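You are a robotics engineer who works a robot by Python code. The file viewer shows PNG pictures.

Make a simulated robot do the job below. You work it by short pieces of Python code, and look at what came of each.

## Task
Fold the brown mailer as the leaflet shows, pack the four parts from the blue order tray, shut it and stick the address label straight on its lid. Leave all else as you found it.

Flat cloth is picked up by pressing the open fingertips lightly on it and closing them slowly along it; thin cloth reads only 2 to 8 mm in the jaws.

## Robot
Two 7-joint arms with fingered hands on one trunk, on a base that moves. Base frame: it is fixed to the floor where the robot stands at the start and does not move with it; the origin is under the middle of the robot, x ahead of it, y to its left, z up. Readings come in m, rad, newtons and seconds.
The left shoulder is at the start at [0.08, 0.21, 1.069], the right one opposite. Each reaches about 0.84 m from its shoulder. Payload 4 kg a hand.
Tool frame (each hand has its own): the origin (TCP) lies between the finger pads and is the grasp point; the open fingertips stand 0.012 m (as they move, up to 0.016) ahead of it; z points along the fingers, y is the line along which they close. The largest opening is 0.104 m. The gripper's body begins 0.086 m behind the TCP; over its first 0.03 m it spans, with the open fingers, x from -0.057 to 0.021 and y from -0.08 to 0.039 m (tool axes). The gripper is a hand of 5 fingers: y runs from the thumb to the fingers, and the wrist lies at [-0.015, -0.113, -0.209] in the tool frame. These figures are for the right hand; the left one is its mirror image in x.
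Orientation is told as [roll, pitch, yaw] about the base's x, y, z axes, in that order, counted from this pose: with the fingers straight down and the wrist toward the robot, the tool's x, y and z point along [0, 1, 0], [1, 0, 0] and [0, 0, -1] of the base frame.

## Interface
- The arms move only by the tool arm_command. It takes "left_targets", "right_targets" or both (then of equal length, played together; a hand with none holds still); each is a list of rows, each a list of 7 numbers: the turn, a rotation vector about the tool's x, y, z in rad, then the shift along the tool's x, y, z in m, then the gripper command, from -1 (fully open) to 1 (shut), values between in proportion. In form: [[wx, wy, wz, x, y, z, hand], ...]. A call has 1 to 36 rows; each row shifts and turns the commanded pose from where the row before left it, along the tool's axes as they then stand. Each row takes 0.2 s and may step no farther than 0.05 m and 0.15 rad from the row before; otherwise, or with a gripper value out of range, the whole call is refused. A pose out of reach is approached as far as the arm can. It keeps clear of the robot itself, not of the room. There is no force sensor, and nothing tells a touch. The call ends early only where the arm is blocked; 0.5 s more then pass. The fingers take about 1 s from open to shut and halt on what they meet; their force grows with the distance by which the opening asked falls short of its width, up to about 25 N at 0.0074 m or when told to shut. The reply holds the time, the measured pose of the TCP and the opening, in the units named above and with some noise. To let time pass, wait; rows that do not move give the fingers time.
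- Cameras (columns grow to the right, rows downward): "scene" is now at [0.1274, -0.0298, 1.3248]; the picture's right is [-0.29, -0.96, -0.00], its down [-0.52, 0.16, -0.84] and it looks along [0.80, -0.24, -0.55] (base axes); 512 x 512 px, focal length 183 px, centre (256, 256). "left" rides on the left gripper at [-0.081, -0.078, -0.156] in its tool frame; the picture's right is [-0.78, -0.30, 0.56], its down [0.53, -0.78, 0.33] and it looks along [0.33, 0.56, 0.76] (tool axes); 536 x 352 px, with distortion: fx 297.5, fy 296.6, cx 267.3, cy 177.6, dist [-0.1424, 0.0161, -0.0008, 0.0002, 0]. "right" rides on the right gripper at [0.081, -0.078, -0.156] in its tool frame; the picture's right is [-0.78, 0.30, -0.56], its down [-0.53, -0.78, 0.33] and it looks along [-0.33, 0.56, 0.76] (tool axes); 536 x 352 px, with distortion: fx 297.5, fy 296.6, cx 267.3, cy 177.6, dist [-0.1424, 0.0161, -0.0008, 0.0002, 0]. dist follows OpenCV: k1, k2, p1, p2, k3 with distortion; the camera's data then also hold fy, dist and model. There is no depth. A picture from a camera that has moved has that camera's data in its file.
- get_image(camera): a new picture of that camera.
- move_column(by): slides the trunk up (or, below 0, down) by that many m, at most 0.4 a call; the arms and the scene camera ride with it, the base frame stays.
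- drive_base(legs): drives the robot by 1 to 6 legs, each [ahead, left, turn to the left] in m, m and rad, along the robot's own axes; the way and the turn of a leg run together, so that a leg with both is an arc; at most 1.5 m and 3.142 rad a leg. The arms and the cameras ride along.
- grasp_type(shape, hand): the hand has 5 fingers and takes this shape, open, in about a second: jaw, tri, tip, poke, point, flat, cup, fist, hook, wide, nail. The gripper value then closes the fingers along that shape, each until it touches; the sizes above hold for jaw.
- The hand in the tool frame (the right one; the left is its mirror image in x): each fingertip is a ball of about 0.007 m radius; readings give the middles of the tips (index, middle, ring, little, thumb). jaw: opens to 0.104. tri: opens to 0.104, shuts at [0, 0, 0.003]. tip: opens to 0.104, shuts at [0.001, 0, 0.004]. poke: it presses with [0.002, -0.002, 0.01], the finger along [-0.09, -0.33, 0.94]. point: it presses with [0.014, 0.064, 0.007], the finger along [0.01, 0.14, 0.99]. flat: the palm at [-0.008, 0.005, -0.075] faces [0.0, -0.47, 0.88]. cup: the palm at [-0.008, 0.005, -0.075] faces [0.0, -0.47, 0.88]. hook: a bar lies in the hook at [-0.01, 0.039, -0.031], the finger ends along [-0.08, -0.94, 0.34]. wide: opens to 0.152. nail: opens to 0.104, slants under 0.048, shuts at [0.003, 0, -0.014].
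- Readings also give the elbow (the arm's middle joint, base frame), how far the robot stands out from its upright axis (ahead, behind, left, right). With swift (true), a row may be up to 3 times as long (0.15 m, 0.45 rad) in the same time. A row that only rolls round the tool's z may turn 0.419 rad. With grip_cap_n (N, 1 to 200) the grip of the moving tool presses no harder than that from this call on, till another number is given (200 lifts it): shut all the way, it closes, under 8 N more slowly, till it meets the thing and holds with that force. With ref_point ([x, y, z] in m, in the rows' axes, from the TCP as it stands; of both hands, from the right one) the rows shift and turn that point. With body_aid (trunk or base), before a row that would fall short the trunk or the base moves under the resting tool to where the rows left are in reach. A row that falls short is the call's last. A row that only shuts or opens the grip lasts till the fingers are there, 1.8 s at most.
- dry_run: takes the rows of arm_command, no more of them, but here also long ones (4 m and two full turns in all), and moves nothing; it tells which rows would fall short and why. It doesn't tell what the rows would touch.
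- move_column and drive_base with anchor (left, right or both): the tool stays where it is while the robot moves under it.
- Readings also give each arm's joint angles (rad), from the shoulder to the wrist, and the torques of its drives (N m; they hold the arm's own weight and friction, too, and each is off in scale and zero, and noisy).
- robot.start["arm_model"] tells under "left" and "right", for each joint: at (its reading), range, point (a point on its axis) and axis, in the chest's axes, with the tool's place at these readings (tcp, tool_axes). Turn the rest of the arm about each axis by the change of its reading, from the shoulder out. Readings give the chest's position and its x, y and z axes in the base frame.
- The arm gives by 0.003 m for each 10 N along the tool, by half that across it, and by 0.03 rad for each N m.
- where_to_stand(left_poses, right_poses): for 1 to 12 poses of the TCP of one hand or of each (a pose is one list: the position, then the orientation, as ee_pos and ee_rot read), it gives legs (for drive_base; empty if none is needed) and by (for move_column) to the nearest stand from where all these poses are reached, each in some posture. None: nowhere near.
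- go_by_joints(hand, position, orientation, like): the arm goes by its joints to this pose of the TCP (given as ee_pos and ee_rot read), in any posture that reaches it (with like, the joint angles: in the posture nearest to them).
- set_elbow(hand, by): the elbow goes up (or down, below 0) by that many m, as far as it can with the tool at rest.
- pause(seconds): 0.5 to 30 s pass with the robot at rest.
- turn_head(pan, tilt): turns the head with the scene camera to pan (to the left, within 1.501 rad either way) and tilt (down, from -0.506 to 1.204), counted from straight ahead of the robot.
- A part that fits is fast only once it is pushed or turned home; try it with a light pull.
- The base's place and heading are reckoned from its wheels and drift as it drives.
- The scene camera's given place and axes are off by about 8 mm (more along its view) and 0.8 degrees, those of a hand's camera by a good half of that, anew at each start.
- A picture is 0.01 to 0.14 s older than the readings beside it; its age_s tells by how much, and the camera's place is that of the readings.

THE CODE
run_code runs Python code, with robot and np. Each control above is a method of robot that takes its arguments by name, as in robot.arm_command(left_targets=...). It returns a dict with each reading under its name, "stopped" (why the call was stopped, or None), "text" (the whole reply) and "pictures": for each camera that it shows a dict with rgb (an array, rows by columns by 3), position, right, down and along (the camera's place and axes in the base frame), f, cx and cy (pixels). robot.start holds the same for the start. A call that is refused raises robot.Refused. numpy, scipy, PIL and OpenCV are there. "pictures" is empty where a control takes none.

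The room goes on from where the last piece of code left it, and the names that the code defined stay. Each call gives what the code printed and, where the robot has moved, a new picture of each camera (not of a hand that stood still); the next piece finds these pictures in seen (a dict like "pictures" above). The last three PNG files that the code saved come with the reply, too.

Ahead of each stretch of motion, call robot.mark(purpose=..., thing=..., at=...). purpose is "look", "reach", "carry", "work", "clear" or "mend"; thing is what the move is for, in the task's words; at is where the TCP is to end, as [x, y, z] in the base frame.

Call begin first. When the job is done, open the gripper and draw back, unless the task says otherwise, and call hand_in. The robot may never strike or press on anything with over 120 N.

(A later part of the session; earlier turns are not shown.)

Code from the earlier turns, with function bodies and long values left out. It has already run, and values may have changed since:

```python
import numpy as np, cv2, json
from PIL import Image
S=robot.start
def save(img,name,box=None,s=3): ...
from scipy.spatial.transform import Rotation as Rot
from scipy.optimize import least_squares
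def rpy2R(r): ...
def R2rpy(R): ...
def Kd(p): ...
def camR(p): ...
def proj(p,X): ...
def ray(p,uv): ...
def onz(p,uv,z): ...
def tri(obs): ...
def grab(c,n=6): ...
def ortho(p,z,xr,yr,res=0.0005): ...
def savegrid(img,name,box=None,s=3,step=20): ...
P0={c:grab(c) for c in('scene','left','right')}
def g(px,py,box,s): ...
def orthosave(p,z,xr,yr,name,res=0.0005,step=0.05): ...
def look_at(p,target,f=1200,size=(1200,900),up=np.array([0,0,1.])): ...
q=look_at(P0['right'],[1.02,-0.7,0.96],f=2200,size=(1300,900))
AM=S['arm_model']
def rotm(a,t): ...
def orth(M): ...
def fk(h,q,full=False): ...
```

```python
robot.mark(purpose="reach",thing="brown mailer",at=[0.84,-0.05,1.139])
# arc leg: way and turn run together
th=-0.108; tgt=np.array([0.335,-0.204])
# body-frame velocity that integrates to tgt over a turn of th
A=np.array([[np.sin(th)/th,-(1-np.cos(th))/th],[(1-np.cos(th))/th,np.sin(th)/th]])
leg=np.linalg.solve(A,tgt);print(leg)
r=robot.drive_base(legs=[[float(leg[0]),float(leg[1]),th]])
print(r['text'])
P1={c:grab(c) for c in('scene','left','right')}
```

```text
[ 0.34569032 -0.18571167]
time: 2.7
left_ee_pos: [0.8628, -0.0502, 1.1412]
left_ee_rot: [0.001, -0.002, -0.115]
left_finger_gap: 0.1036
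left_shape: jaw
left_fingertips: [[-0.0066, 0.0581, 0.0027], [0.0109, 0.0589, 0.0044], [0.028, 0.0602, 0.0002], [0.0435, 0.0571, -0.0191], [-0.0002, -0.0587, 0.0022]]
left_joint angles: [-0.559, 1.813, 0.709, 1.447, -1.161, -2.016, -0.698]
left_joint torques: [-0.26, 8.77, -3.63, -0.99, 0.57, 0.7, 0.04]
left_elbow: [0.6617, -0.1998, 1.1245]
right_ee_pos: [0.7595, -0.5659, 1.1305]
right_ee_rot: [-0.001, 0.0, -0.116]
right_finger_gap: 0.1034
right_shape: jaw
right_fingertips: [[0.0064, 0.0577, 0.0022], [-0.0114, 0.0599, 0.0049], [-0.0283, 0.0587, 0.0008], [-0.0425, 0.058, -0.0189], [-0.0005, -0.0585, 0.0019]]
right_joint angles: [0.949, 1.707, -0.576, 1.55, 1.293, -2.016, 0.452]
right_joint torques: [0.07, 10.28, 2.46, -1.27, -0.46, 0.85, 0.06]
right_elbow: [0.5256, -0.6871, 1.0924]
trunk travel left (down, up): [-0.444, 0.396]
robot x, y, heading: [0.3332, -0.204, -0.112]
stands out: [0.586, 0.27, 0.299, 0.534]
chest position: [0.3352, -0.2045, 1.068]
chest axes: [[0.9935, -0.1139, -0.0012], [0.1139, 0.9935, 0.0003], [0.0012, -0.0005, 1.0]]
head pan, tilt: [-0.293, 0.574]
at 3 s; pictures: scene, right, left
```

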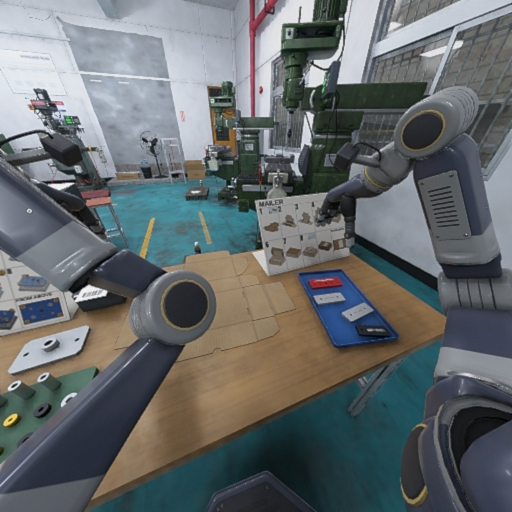

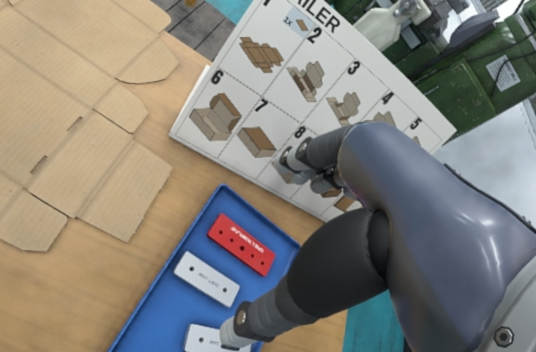

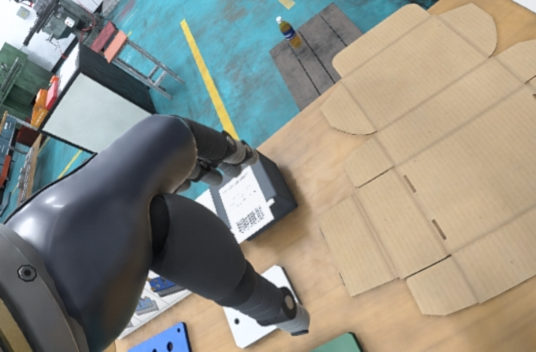

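```python
q=look_at(P1['right'],[1.02,-0.68,0.96],f=1700,size=(1400,1000)); Image.fromarray(q['rgb']).save('a.png')
q=look_at(P1['scene'],[1.02,-0.72,0.95],f=2200,size=(1300,900)); Image.fromarray(q['rgb']).save('b.png')
orthosave(P1['left'],0.845,(0.7,1.3),(-0.55,0.2),'c.png')
```

```text
at 3 s; pictures: a.png, b.png, c.png
```

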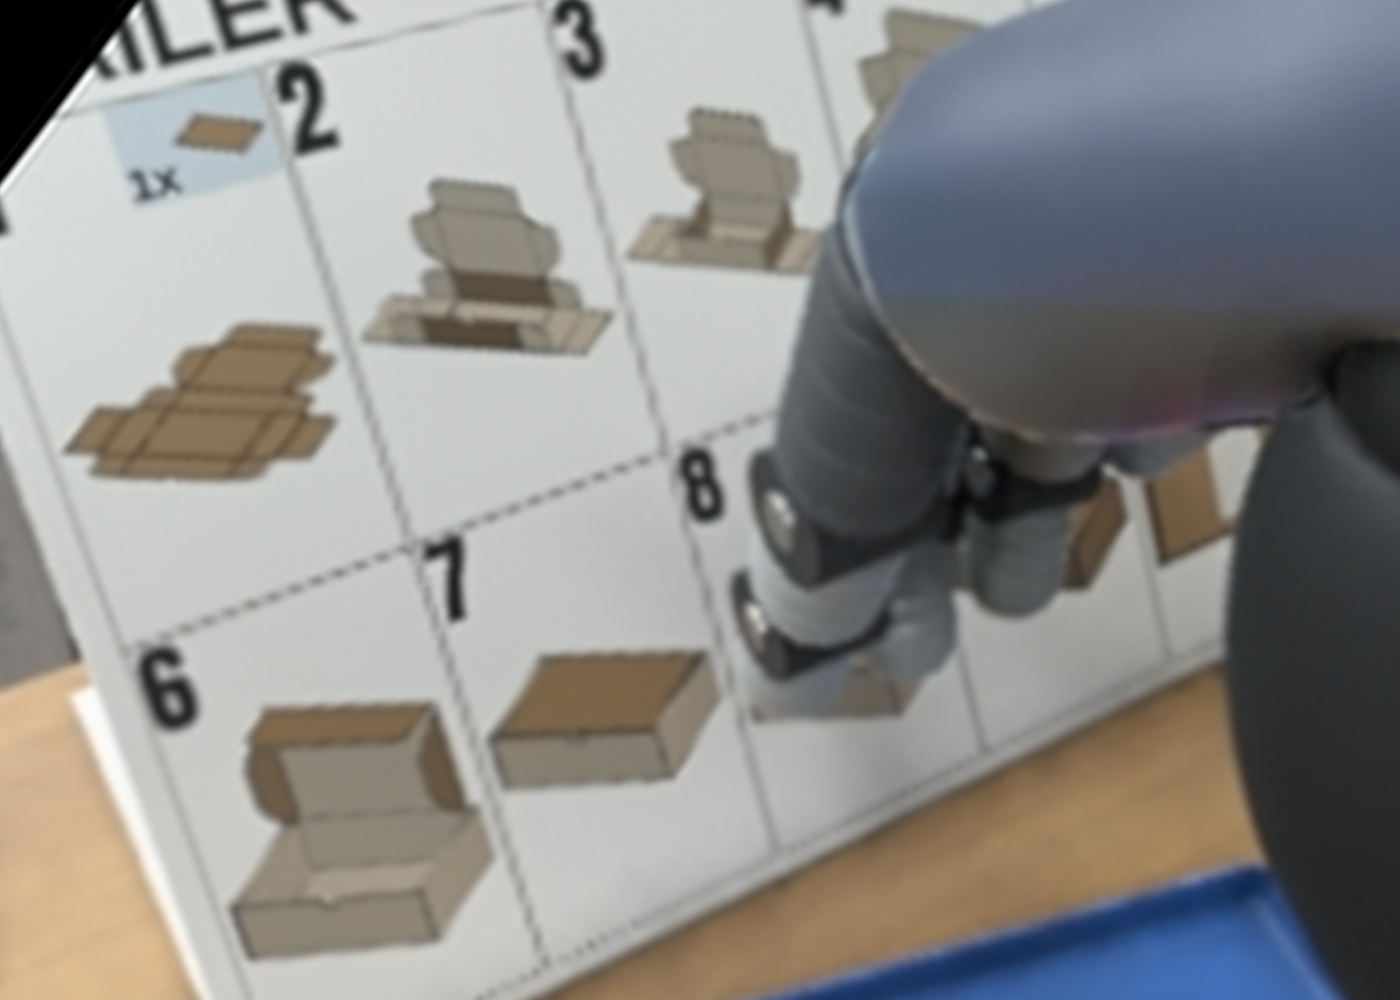

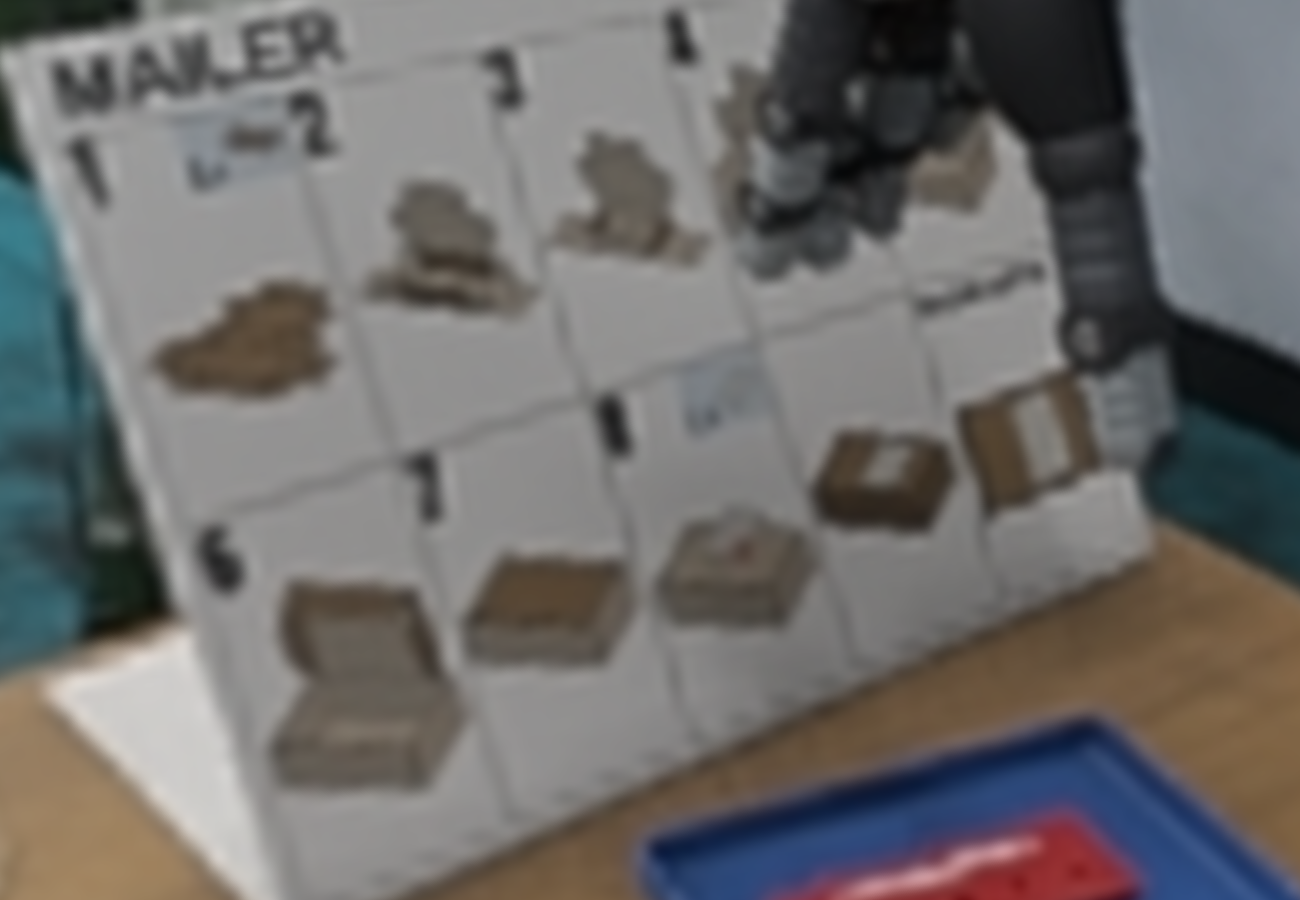

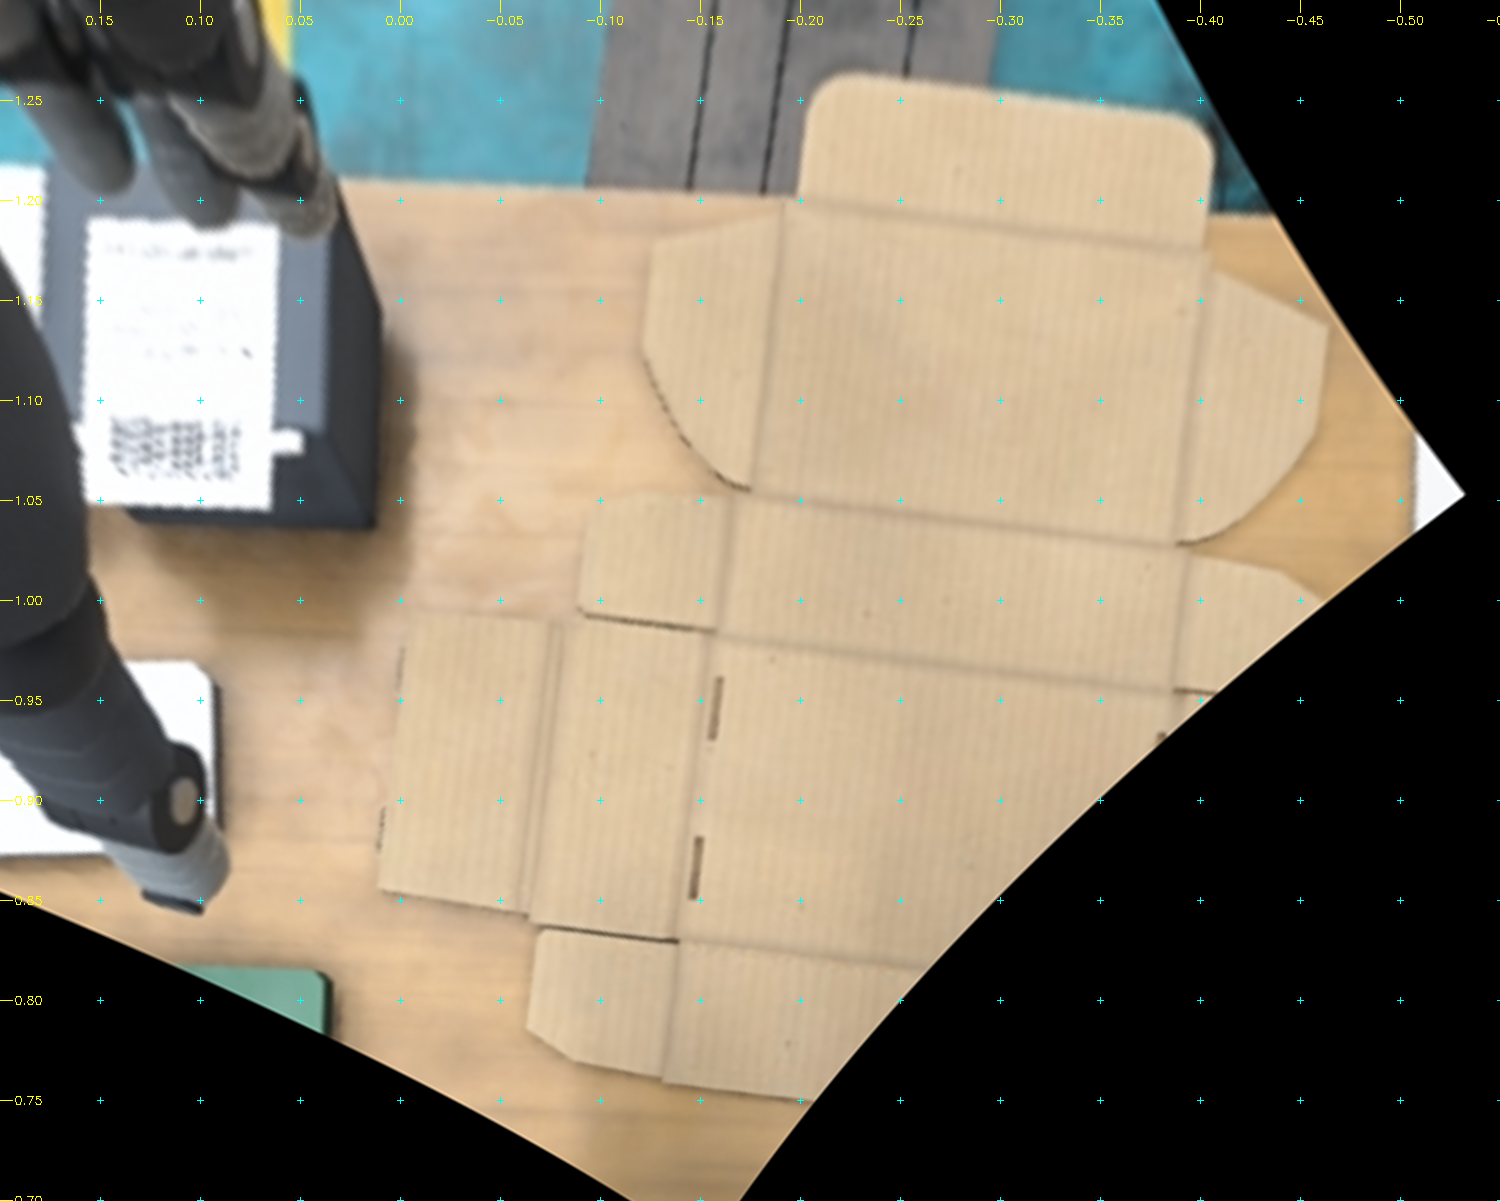

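```python
orthosave(P1['right'],0.845,(0.7,1.2),(-0.85,-0.2),'a.png')
savegrid(P1['scene']['rgb'],'b.png',(100,230,420,400),4.5)
savegrid(P1['left']['rgb'],'c.png',(130,100,380,352),5)
```

```text
at 3 s; pictures: a.png, b.png, c.png
```

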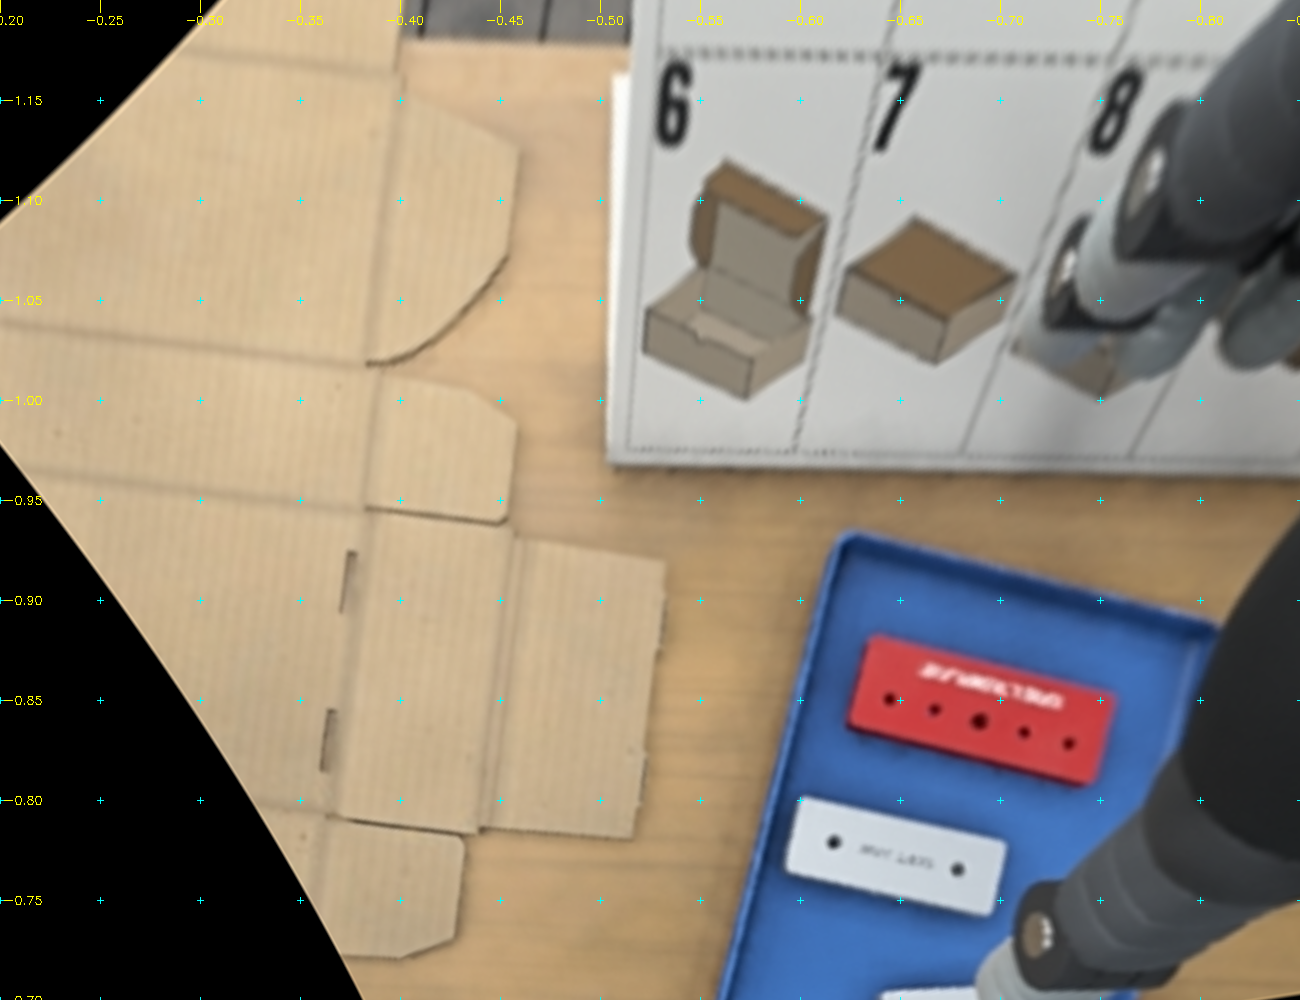

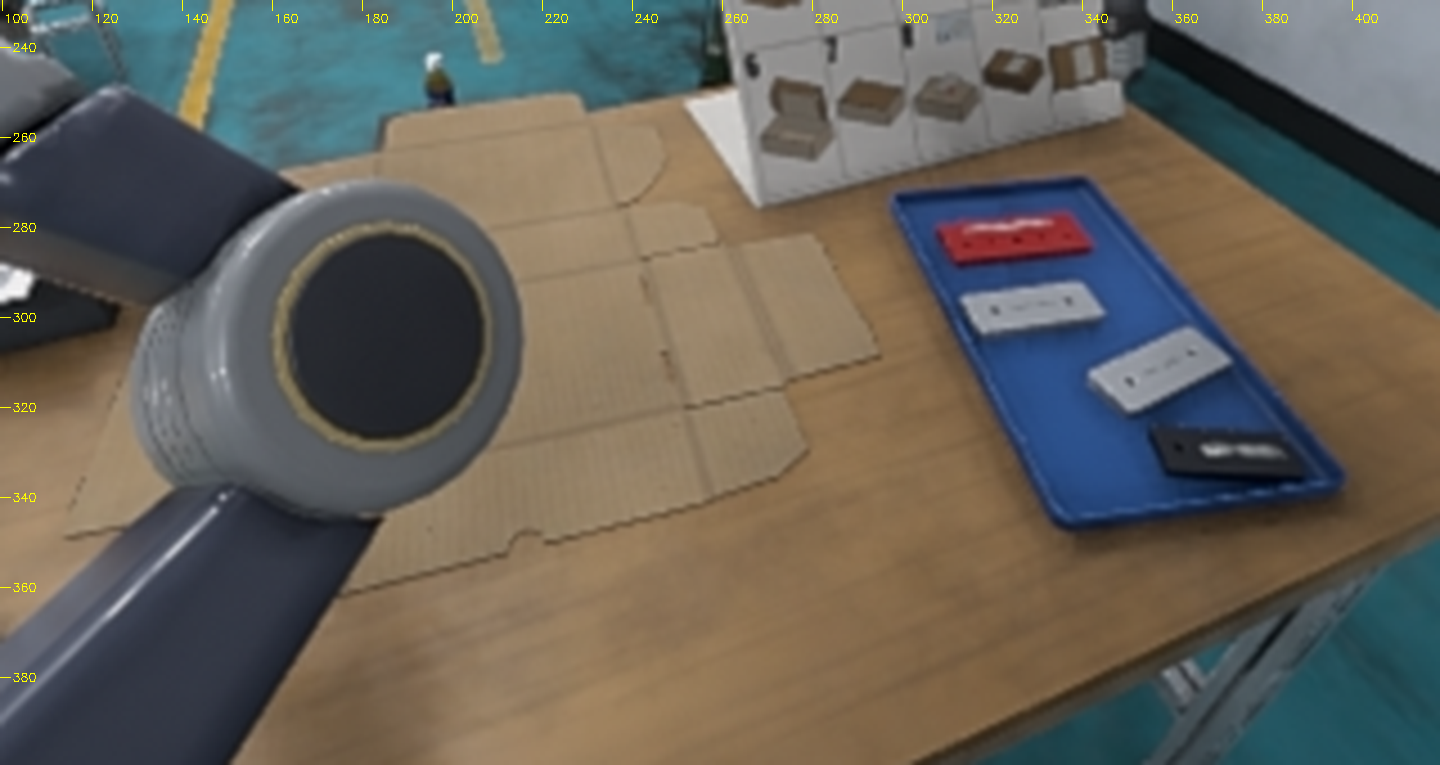

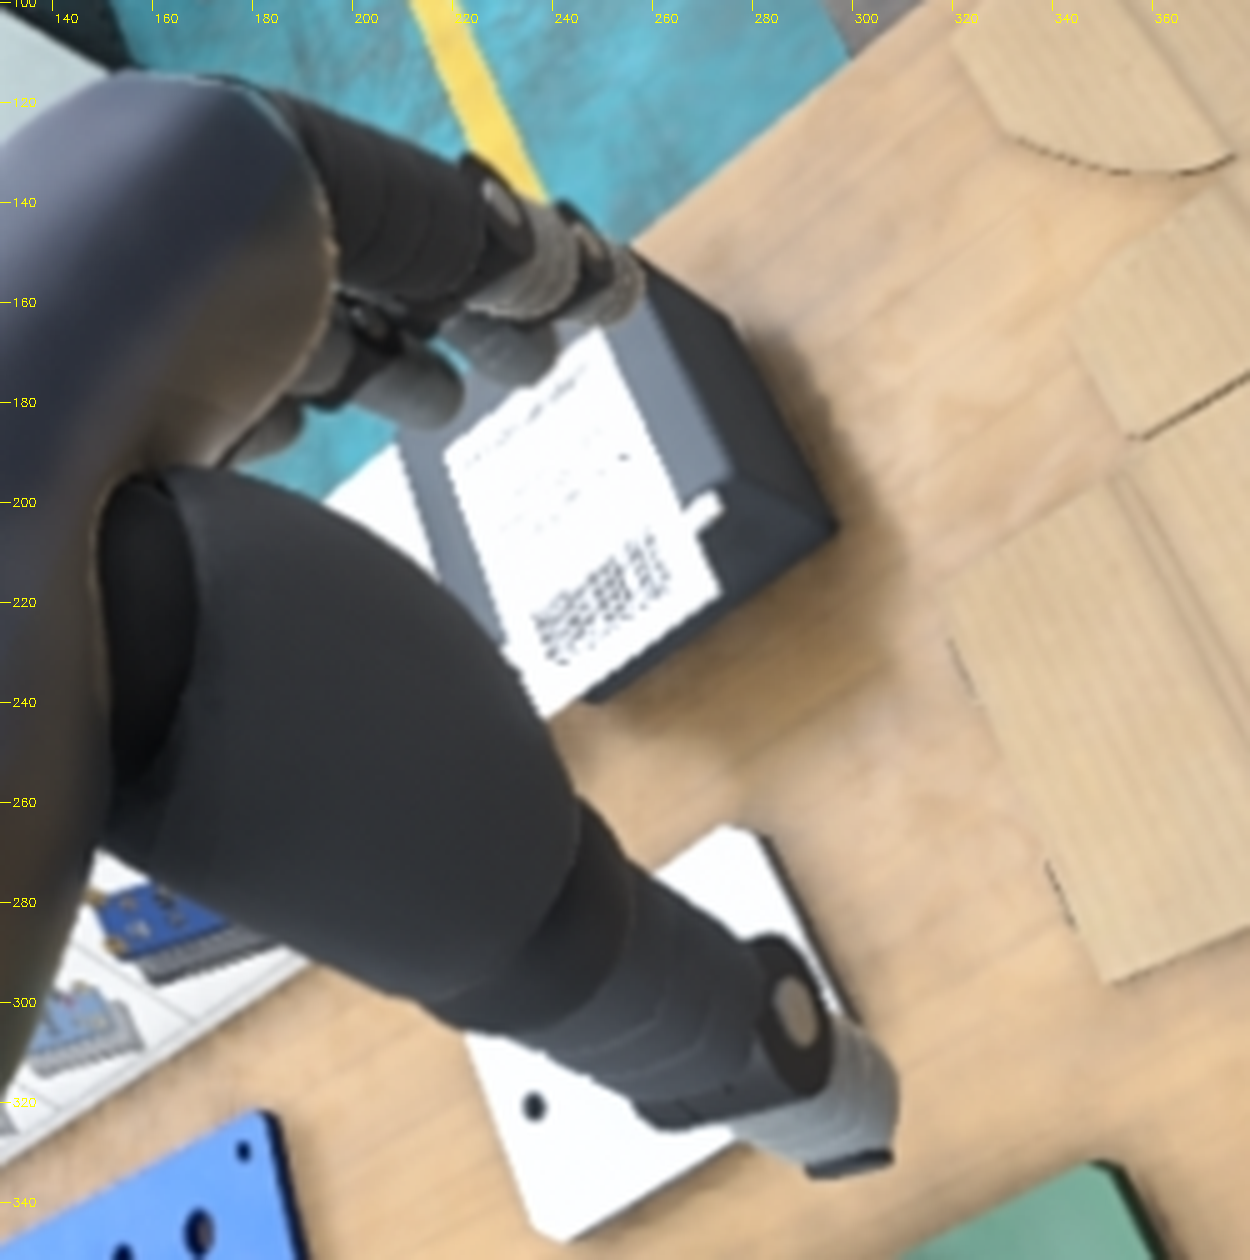

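```python
ST=r
def pose(h,st=None):
    st=st or ST
    return np.array(st[h+'_ee_pos']),rpy2R(st[h+'_ee_rot'])
def draw_tips(p,h,st,box,s=6,name='a.png'):
    P,R=pose(h,st)
    im=np.array(Image.fromarray(p['rgb']).crop(box).resize((int((box[2]-box[0])*s),int((box[3]-box[1])*s)),Image.LANCZOS))
    for t in st[h+'_fingertips']:
        X=P+R@np.array(t);v=X-p['position'];v/=np.linalg.norm(v)
        a=np.cross(v,[0,0,1]);a/=np.linalg.norm(a);b=np.cross(v,a)
        c=proj(p,[X+0.007*(np.cos(k)*a+np.sin(k)*b) for k in np.linspace(0,6.283,30)])
        c=((c-box[:2]+.5)*s).astype(np.int32);cv2.polylines(im,[c],True,(0,255,0),1)
    Image.fromarray(im).save(name)
draw_tips(P1['right'],'right',ST,(200,120,360,352),5,'a.png')
draw_tips(P1['left'],'left',ST,(176,120,336,352),5,'b.png')
for h in('left','right'):
  for PP,st in((P0,S),(P1,ST)):
    P,R=pose(h,st);print(h,np.round(R.T@(PP[h]['position']-P),4),np.round(R.T@camR(PP[h]),4).T.tolist())
```

```text
left [-0.0802 -0.0779 -0.1575] [[-0.7763, -0.2958, 0.5566], [0.5346, -0.7769, 0.3327], [0.334, 0.5558, 0.7613]]
left [-0.0813 -0.0765 -0.156 ] [[-0.7771, -0.2938, 0.5566], [0.5323, -0.7786, 0.3324], [0.3357, 0.5545, 0.7614]]
right [ 0.0802 -0.0787 -0.1545] [[-0.775, 0.297, -0.5577], [-0.536, -0.7765, 0.3313], [-0.3347, 0.5557, 0.761]]
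right [ 0.081  -0.0772 -0.1546] [[-0.7767, 0.2967, -0.5556], [-0.5352, -0.7759, 0.334], [-0.332, 0.5568, 0.7614]]
at 3 s; pictures: a.png, b.png
```

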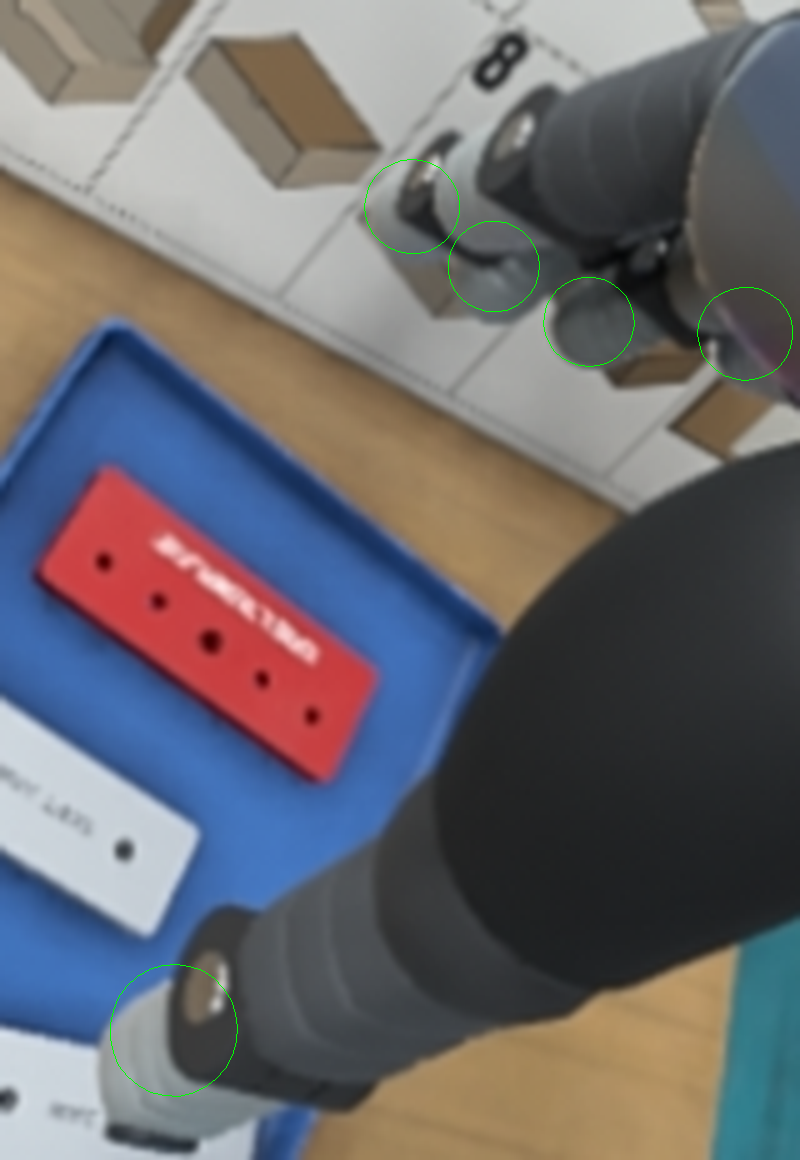

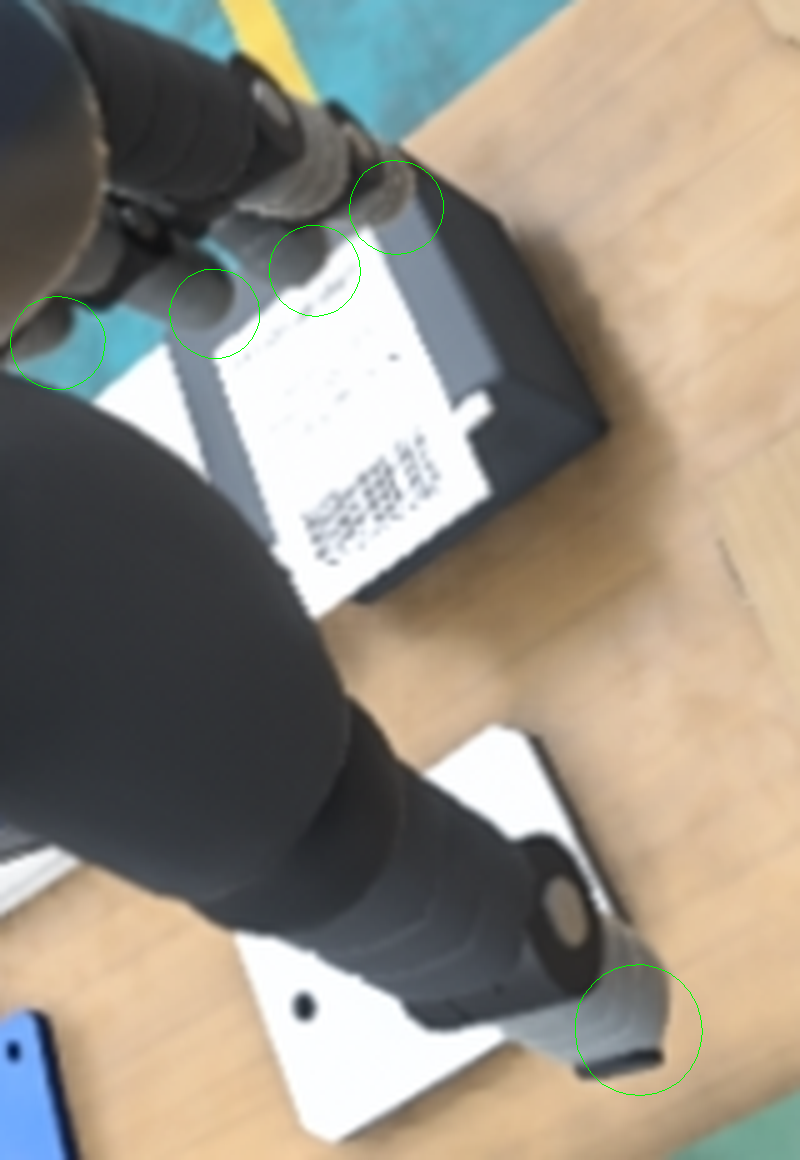

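```python
rs=[robot.get_image(camera='right') for i in range(5)]
print(rs[0].keys())
print(np.array([q['pictures']['right']['position'] for q in rs]),np.array([q['pictures']['right']['along'] for q in rs]))
def opx(p,c,r_,x1,y1,z=0.845,res=0.0005): return proj(p,[x1-r_*res,y1-c*res,z])[0]
OBS=[] # (cam, picture, epoch, name, uv)
def addo(cam,p,ep,x1,y1,d,**k):
    for n,(c,r_) in d.items(): OBS.append((cam,p,ep,n,opx(p,c,r_,x1,y1,**k)))
addo('right',P0['right'],0,1.2,0.1,dict(eFL=(331,838),eFLc=(378,869),fwL=(468,888),nL=(672,915),nR=(718,920),fwR=(921,942),eFRc=(1015,945),bFL=(483,748),sLn=(497,677),sLf=(517,518),sRn=(942,727),sRf=(960,568),bBL=(517,445),bBR=(976,498),dL0=(552,308),dR0=(976,356),dRf=(1123,140)))
addo('left',P0['left'],0,1.2,0.45,dict(eFL=(1034,816),eFLc=(1081,848),fwL=(1170,869),bFL=(1182,727),iLf=(889,677)))
addo('left',P1['left'],1,1.3,0.2,dict(eFL=(527,1027),eFLc=(574,1060),fwL=(663,1081),bFL=(679,941),iLf=(379,888),iLb=(409,611),sLn=(696,868),sLf=(716,708),bBL=(716,631),bBR=(1174,690),dL0=(752,490),dR0=(1177,542),dRf=(1329,326),dRn=(1317,435),dLf=(652,240),dLn=(642,345)))
addo('right',P1['right'],1,1.2,-0.2,dict(bBR=(365,507),dR0=(367,364),dRf=(519,148),dRn=(509,255),sRf=(348,582),sRn=(327,740),iRb=(666,561),iRf=(633,837),eFR=(454,937),eFRc=(403,957)))
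for n,px in dict(iLf=(66,538),nL=(508,553),nR=(545,544),fwR=(709,498),eFRc=(778,476),eFR=(808,451),iRf=(879,355),iRb=(812,233),bBR=(640,259),dR0=(618,205),dRn=(667,162),dRf=(655,124)).items(): OBS.append(('scene',P1['scene'],1,n,np.array(g(*px,(100,230),4.5))))
for n,px in dict(eFL=(520,458),eFLc=(550,464),fwL=(622,461),iLf=(406,415),iRf=(1055,368),iRb=(1000,288),eFR=(993,414),dL0=(580,276),dR0=(812,262)).items(): OBS.append(('scene',P0['scene'],0,n,np.array(g(*px,(140,190),6))))
MOUNT={'right':dict(position=np.array([.081,-.078,-.156]),right=np.array([-.776,.296,-.557]),down=np.array([-.535,-.777,.332]),along=np.array([-.334,.556,.761]))}
MOUNT['left']={k:v*np.array([-1,1,1]) for k,v in MOUNT['right'].items()}; MOUNT['left']['right']=-MOUNT['left']['right']
for h in MOUNT: MOUNT[h].update({k:P1[h][k] for k in('f','fy','cx','cy','dist')})
TIPO=[('right',[0.0064,0.0577,0.0022],g(418,215,(200,120),5)),('right',[-0.0114,0.0599,0.0049],g(497,282,(200,120),5)),('right',[-0.0283,0.0587,0.0008],g(592,328,(200,120),5)),
('left',[-0.0066,0.0581,0.0027],g(375,185,(176,120),5)),('left',[0.0109,0.0589,0.0044],g(287,248,(176,120),5)),('left',[0.028,0.0602,0.0002],g(193,288,(176,120),5))]
def corr(p,c):
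    q=dict(p);R=camR(p);q['position']=p['position']+R@c[:3];R2=R@Rot.from_rotvec(c[3:]).as_matrix()
    q['right'],q['down'],q['along']=R2.T;return q
def BA(verbose=True):
    names=sorted({o[3] for o in OBS});ini={}
    for o in OBS: ini[o[3]]=onz(o[1],o[4],0.845)[:2]
    x0=np.r_[np.zeros(18),0,0,0,0.845,0,-0.066,0.008,np.concatenate([ini[n] for n in names])]
    ci={'left':0,'right':6,'scene':12}
    def f(x):
        res=[]
        for cam,p,ep,n,uv in OBS:
            X=np.r_[x[25+2*names.index(n):][:2],x[21]]
            if ep==0: X=rotm([0,0,1],x[20])@X+[x[18],x[19],0]
            res+=list((proj(corr(p,x[ci[cam]:ci[cam]+6]),X)[0]-uv)/0.6)
        for h,t,uv in TIPO: res+=list((proj(corr(MOUNT[h],x[ci[h]:ci[h]+6]),t)[0]-uv)/1.5)
        for h,uv,m in(('right',(229.5,347.5),1),('left',(299.5,332.1),-1)): res+=list((proj(corr(MOUNT[h],x[ci[h]:ci[h]+6]),x[22:25]*[m,1,1])[0]-uv)/1.5)
        res+=list((x[22:25]-[0,-0.066,0.008])/0.004)
        for k in(0,6): res+=list(x[k:k+6]/[.003,.003,.004,.005,.005,.005])
        res+=list(x[12:18]/[.005,.005,.008,.009,.009,.009])+list(x[18:21]/[.005,.005,.008])
        return np.array(res)
    s=least_squares(f,x0,loss='soft_l1',x_scale=0.003);x=s.x
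    sd=np.sqrt(np.diag(np.linalg.inv(s.jac.T@s.jac)))
    CAL={c:x[i:i+6] for c,i in ci.items()}
    if verbose:
        for c,i in ci.items(): print(c,np.round(x[i:i+6],4),np.round(sd[i:i+6],4))
        print('drift',x[18:21],'z',x[21],sd[21],'nail',x[22:25],'rms',np.sqrt(np.mean(s.fun[:2*len(OBS)]**2))*.6)
    return CAL,x[21],{n:x[25+2*i:27+2*i] for i,n in enumerate(names)}
CAL,ZB,PT=BA()
def boxframe(PT):
    pairs=[('sLn','sRn'),('sLf','sRf'),('bBL','bBR'),('dL0','dR0'),('dLf','dRf'),('iLf','iRf'),('iLb','iRb'),('eFL','eFR'),('fwL','fwR')]
    v=sum(PT[a]-PT[b] for a,b in pairs);v/=np.linalg.norm(v);u=np.array([v[1],-v[0]])
    c=np.mean([PT[n] for n in('sLn','sRn','sLf','sRf')],0);return c,u,v
c,u,v=boxframe(PT);print(c,np.arctan2(u[1],u[0]))
for n in PT: print(n,np.round([(PT[n]-c)@u,(PT[n]-c)@v],4))
```

```text
dict_keys(['stopped', 'text', 'taken', 'pictures'])
[[ 0.6922 -0.4764  1.285 ]
 [ 0.6922 -0.4764  1.285 ]
 [ 0.6922 -0.4764  1.285 ]
 [ 0.6922 -0.4764  1.285 ]
 [ 0.6922 -0.4764  1.285 ]] [[ 0.5145 -0.395  -0.7611]
 [ 0.5145 -0.395  -0.7611]
 [ 0.5145 -0.395  -0.7611]
 [ 0.5145 -0.395  -0.7611]
 [ 0.5145 -0.395  -0.7611]]
left [ 0.0032  0.0029 -0.0023 -0.0002  0.0024  0.0001] [0.0012 0.0011 0.003  0.0038 0.0043 0.0027]
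right [-0.0015 -0.001   0.0041  0.0061  0.0024  0.0031] [0.001  0.0011 0.0029 0.0038 0.0035 0.003 ]
scene [-0.006  -0.0018  0.     -0.0094 -0.0179 -0.0128] [0.0038 0.0032 0.0023 0.0041 0.0053 0.0047]
drift [-0.00037919 -0.00334617  0.00389693] z 0.8517652340595493 0.00512490416954684 nail [-0.00313088 -0.06702176  0.00638089] rms 0.37754945299951376
[ 0.88498471 -0.26249145] -0.12316743154489673
bBL [0.0768 0.1136]
bBR [ 0.0762 -0.1133]
bFL [-0.076   0.1132]
dL0 [0.1475 0.1048]
dLf [0.2634 0.168 ]
dLn [0.2117 0.1666]
dR0 [ 0.1474 -0.1056]
dRf [ 0.2622 -0.1662]
dRn [ 0.2085 -0.1676]
eFL [-0.1275  0.1818]
eFLc [-0.1405  0.1569]
eFR [-0.1275 -0.1823]
eFRc [-0.1402 -0.1587]
fwL [-0.1453  0.1121]
fwR [-0.1445 -0.1125]
iLb [0.0682 0.2642]
iLf [-0.0686  0.2617]
iRb [ 0.0684 -0.2626]
iRf [-0.068  -0.2627]
nL [-0.1462  0.0101]
nR [-0.1462 -0.0121]
sLf [0.0396 0.109 ]
sLn [-0.0397  0.1092]
sRf [ 0.0393 -0.1093]
sRn [-0.0392 -0.109 ]
at 3 s; pictures: none, as the robot has not moved
```

```python
robot.mark(purpose="reach",thing="brown mailer",at=[0.76,-0.566,1.13])
r=robot.grasp_type(shape='nail',hand='right')
r=robot.grasp_type(shape='nail',hand='left');print(r['text'])
ST=r
P2={c:grab(c) for c in('scene','left','right')}
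def cp(p,c): return corr(p,CAL[c])
draw_tips(cp(P2['right'],'right'),'right',ST,(200,90,460,352),4.5,'a.png')
savegrid(P2['scene']['rgb'],'b.png',(290,120,440,290),7)
```

```text
time: 4.6
left_ee_pos: [0.8654, -0.0516, 1.1404]
left_ee_rot: [0.003, 0.0, -0.115]
left_finger_gap: 0.103
left_shape: nail
left_fingertips: [[-0.0014, 0.0575, 0.0023], [0.0095, -0.0036, -0.0462], [0.0263, -0.0067, -0.0492], [0.0364, -0.0099, -0.0565], [-0.0002, -0.0587, 0.0022]]
left_joint angles: [-0.559, 1.813, 0.709, 1.445, -1.161, -2.016, -0.698]
left_joint torques: [0.05, 9.21, -3.9, -0.72, 0.47, 0.6, -0.01]
left_elbow: [0.6617, -0.1998, 1.1245]
right_ee_pos: [0.7618, -0.568, 1.1297]
right_ee_rot: [0.001, 0.001, -0.116]
right_finger_gap: 0.0978
right_shape: nail
right_fingertips: [[-0.0001, 0.0579, 0.0026], [-0.0083, -0.0037, -0.0469], [-0.0251, -0.0069, -0.0549], [-0.0363, -0.0086, -0.0604], [-0.0003, -0.0604, 0.0024]]
right_joint angles: [0.949, 1.707, -0.576, 1.548, 1.292, -2.016, 0.45]
right_joint torques: [-0.09, 11.33, 2.73, -0.69, -0.32, 0.78, 0.1]
right_elbow: [0.5256, -0.6871, 1.0924]
trunk travel left (down, up): [-0.444, 0.396]
robot x, y, heading: [0.3333, -0.204, -0.112]
stands out: [0.578, 0.27, 0.298, 0.534]
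chest position: [0.3359, -0.2053, 1.0684]
chest axes: [[0.9935, -0.1139, -0.0027], [0.1139, 0.9935, 0.0011], [0.0025, -0.0014, 1.0]]
head pan, tilt: [-0.293, 0.574]
at 9 s; pictures: scene, right, a.png, b.png
```

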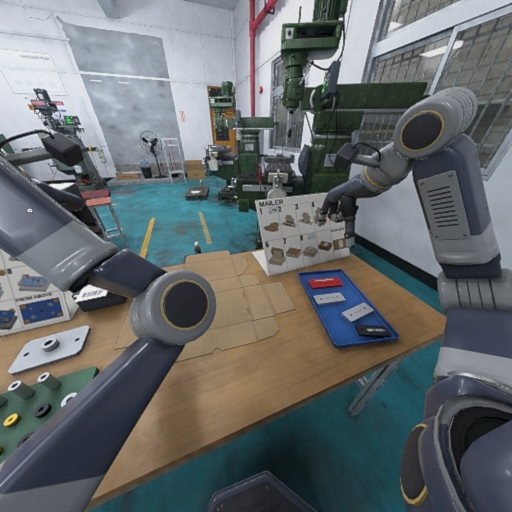

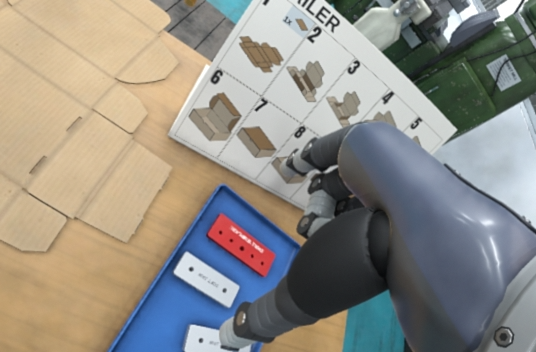

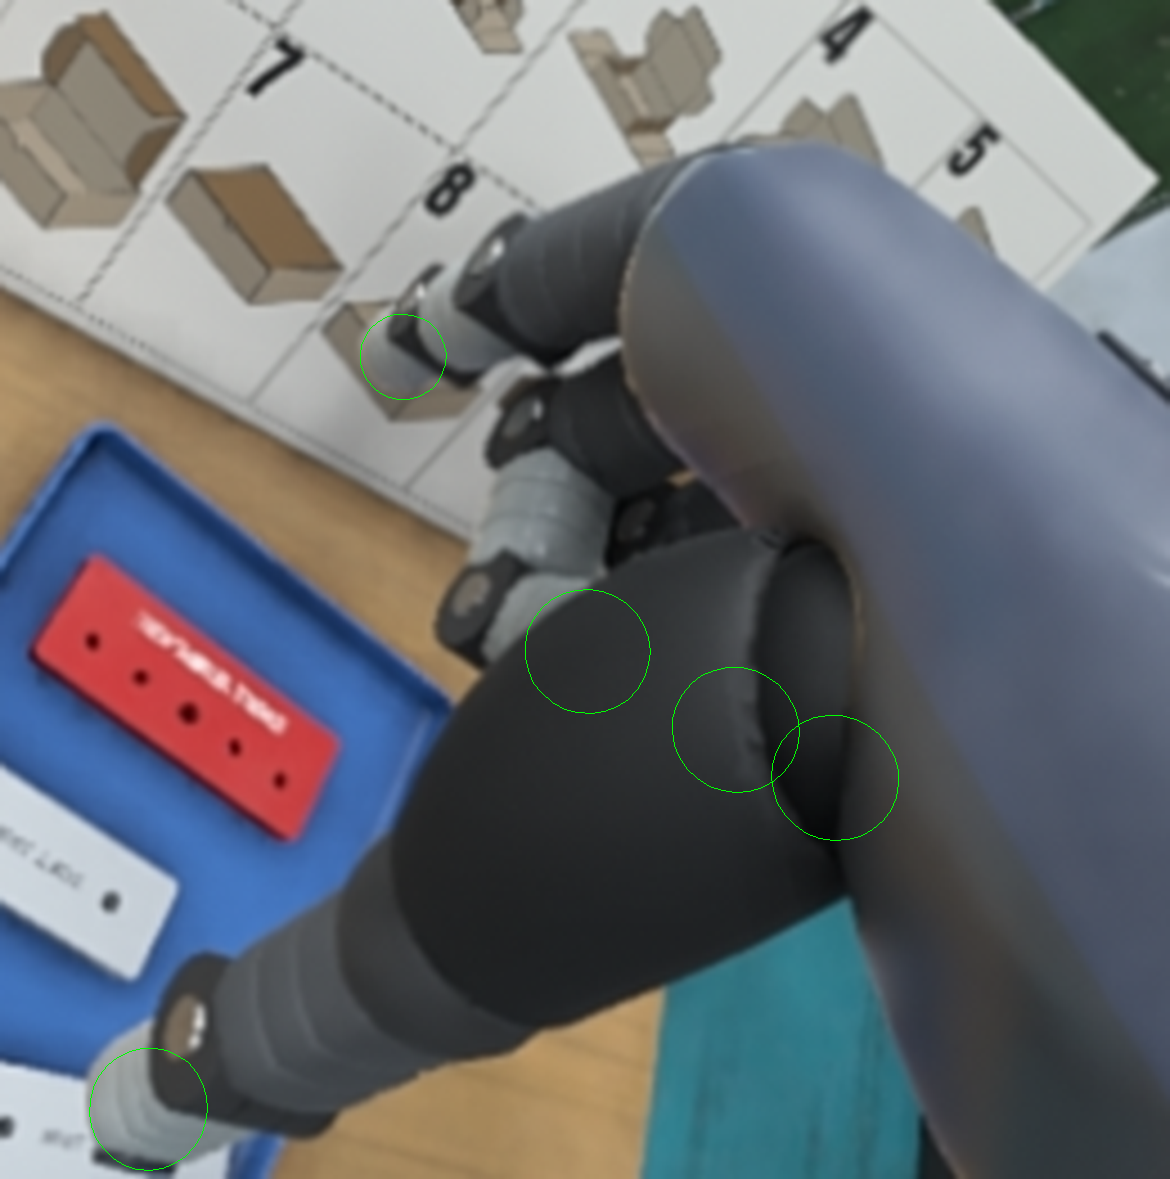

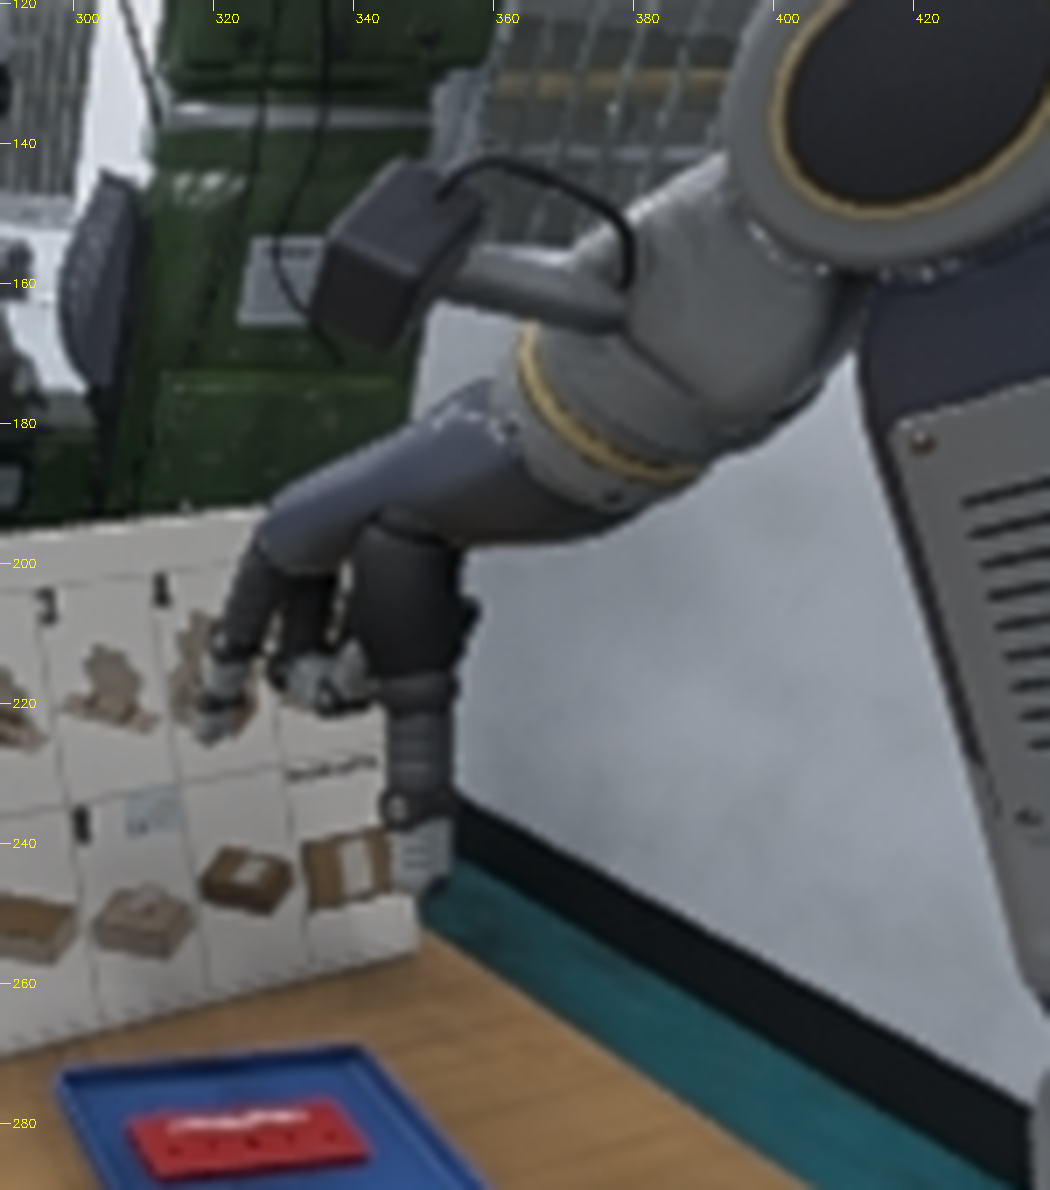

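```python
mr=corr(MOUNT['right'],CAL['right'])
def onplane(p,uv,n,d):
    v=ray(p,uv);n=np.array(n,float);return p['position']+v*(d-n@p['position'])/(n@v)
for nm,px,x in [('iDIP',(421,293),.009),('iPIP',(487,255),.010),('tIP',(190,1022),.0105),('mPIP',(527,415),-.002),('mDIP',(470,595),-.001),('nail',(135,1165),0),('tMCP',(440,900),.008),('tCMC',(790,640),.008),('iMCP',(680,250),.008)]:
    print(nm,np.round(onplane(mr,g(*px,(200,90),4.5),[1,0,0],x),4))
# box frame
BOX=dict(o=np.r_[c,ZB-0.002],yaw=np.arctan2(u[1],u[0]))
def BR(): return rotm([0,0,1],BOX['yaw'])
def b2w(p): return np.asarray(p,float)@BR().T+BOX['o']
def w2b(p): return (np.asarray(p,float)-BOX['o'])@BR()
def bortho(p,w,ur,vr,name=None,res=0.0004,step=0.05):
    us=np.arange(ur[1],ur[0],-res);vs=np.arange(vr[1],vr[0],-res)
    U,V=np.meshgrid(us,vs,indexing='ij')
    uv=proj(p,b2w(np.c_[U.ravel(),V.ravel(),np.full(U.size,w)])).reshape(*U.shape,2).astype(np.float32)
    im=cv2.remap(p['rgb'],np.nan_to_num(uv[...,0],nan=-9),np.nan_to_num(uv[...,1],nan=-9),cv2.INTER_CUBIC)
    if name:
        im2=im.copy()
        for x in np.arange(np.ceil(ur[0]/step)*step,ur[1],step):
            r_=int(round((ur[1]-x)/res));cv2.putText(im2,'%.2f'%x,(2,r_+4),0,.4,(255,255,0),1)
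            for y in np.arange(np.ceil(vr[0]/step)*step,vr[1],step): cv2.drawMarker(im2,(int(round((vr[1]-y)/res)),r_),(0,255,255),0,6,1)
        for y in np.arange(np.ceil(vr[0]/step)*step,vr[1],step): cv2.putText(im2,'%.2f'%y,(int(round((vr[1]-y)/res))-15,14),0,.4,(255,255,0),1)
        Image.fromarray(im2).save(name)
    return im,us,vs
import matplotlib; matplotlib.use('Agg'); import matplotlib.pyplot as plt
```

```text
iDIP [ 0.009   0.055  -0.0146]
iPIP [ 0.01    0.0522 -0.0318]
tIP [ 0.0105 -0.0539 -0.0208]
mPIP [-0.002   0.0309 -0.0335]
mDIP [-0.001   0.0025 -0.0327]
nail [ 0.     -0.068   0.0002]
tMCP [ 0.008  -0.0408 -0.0539]
tCMC [ 0.008  -0.0221 -0.0899]
iMCP [ 0.008   0.033  -0.0689]
Traceback (most recent call last):
  File "code13", line 25, in <module>
    import matplotlib; matplotlib.use('Agg'); import matplotlib.pyplot as plt
    ^^^^^^^^^^^^^^^^^
ModuleNotFoundError: No module named 'matplotlib'
at 9 s; pictures: none, as the robot has not moved
```

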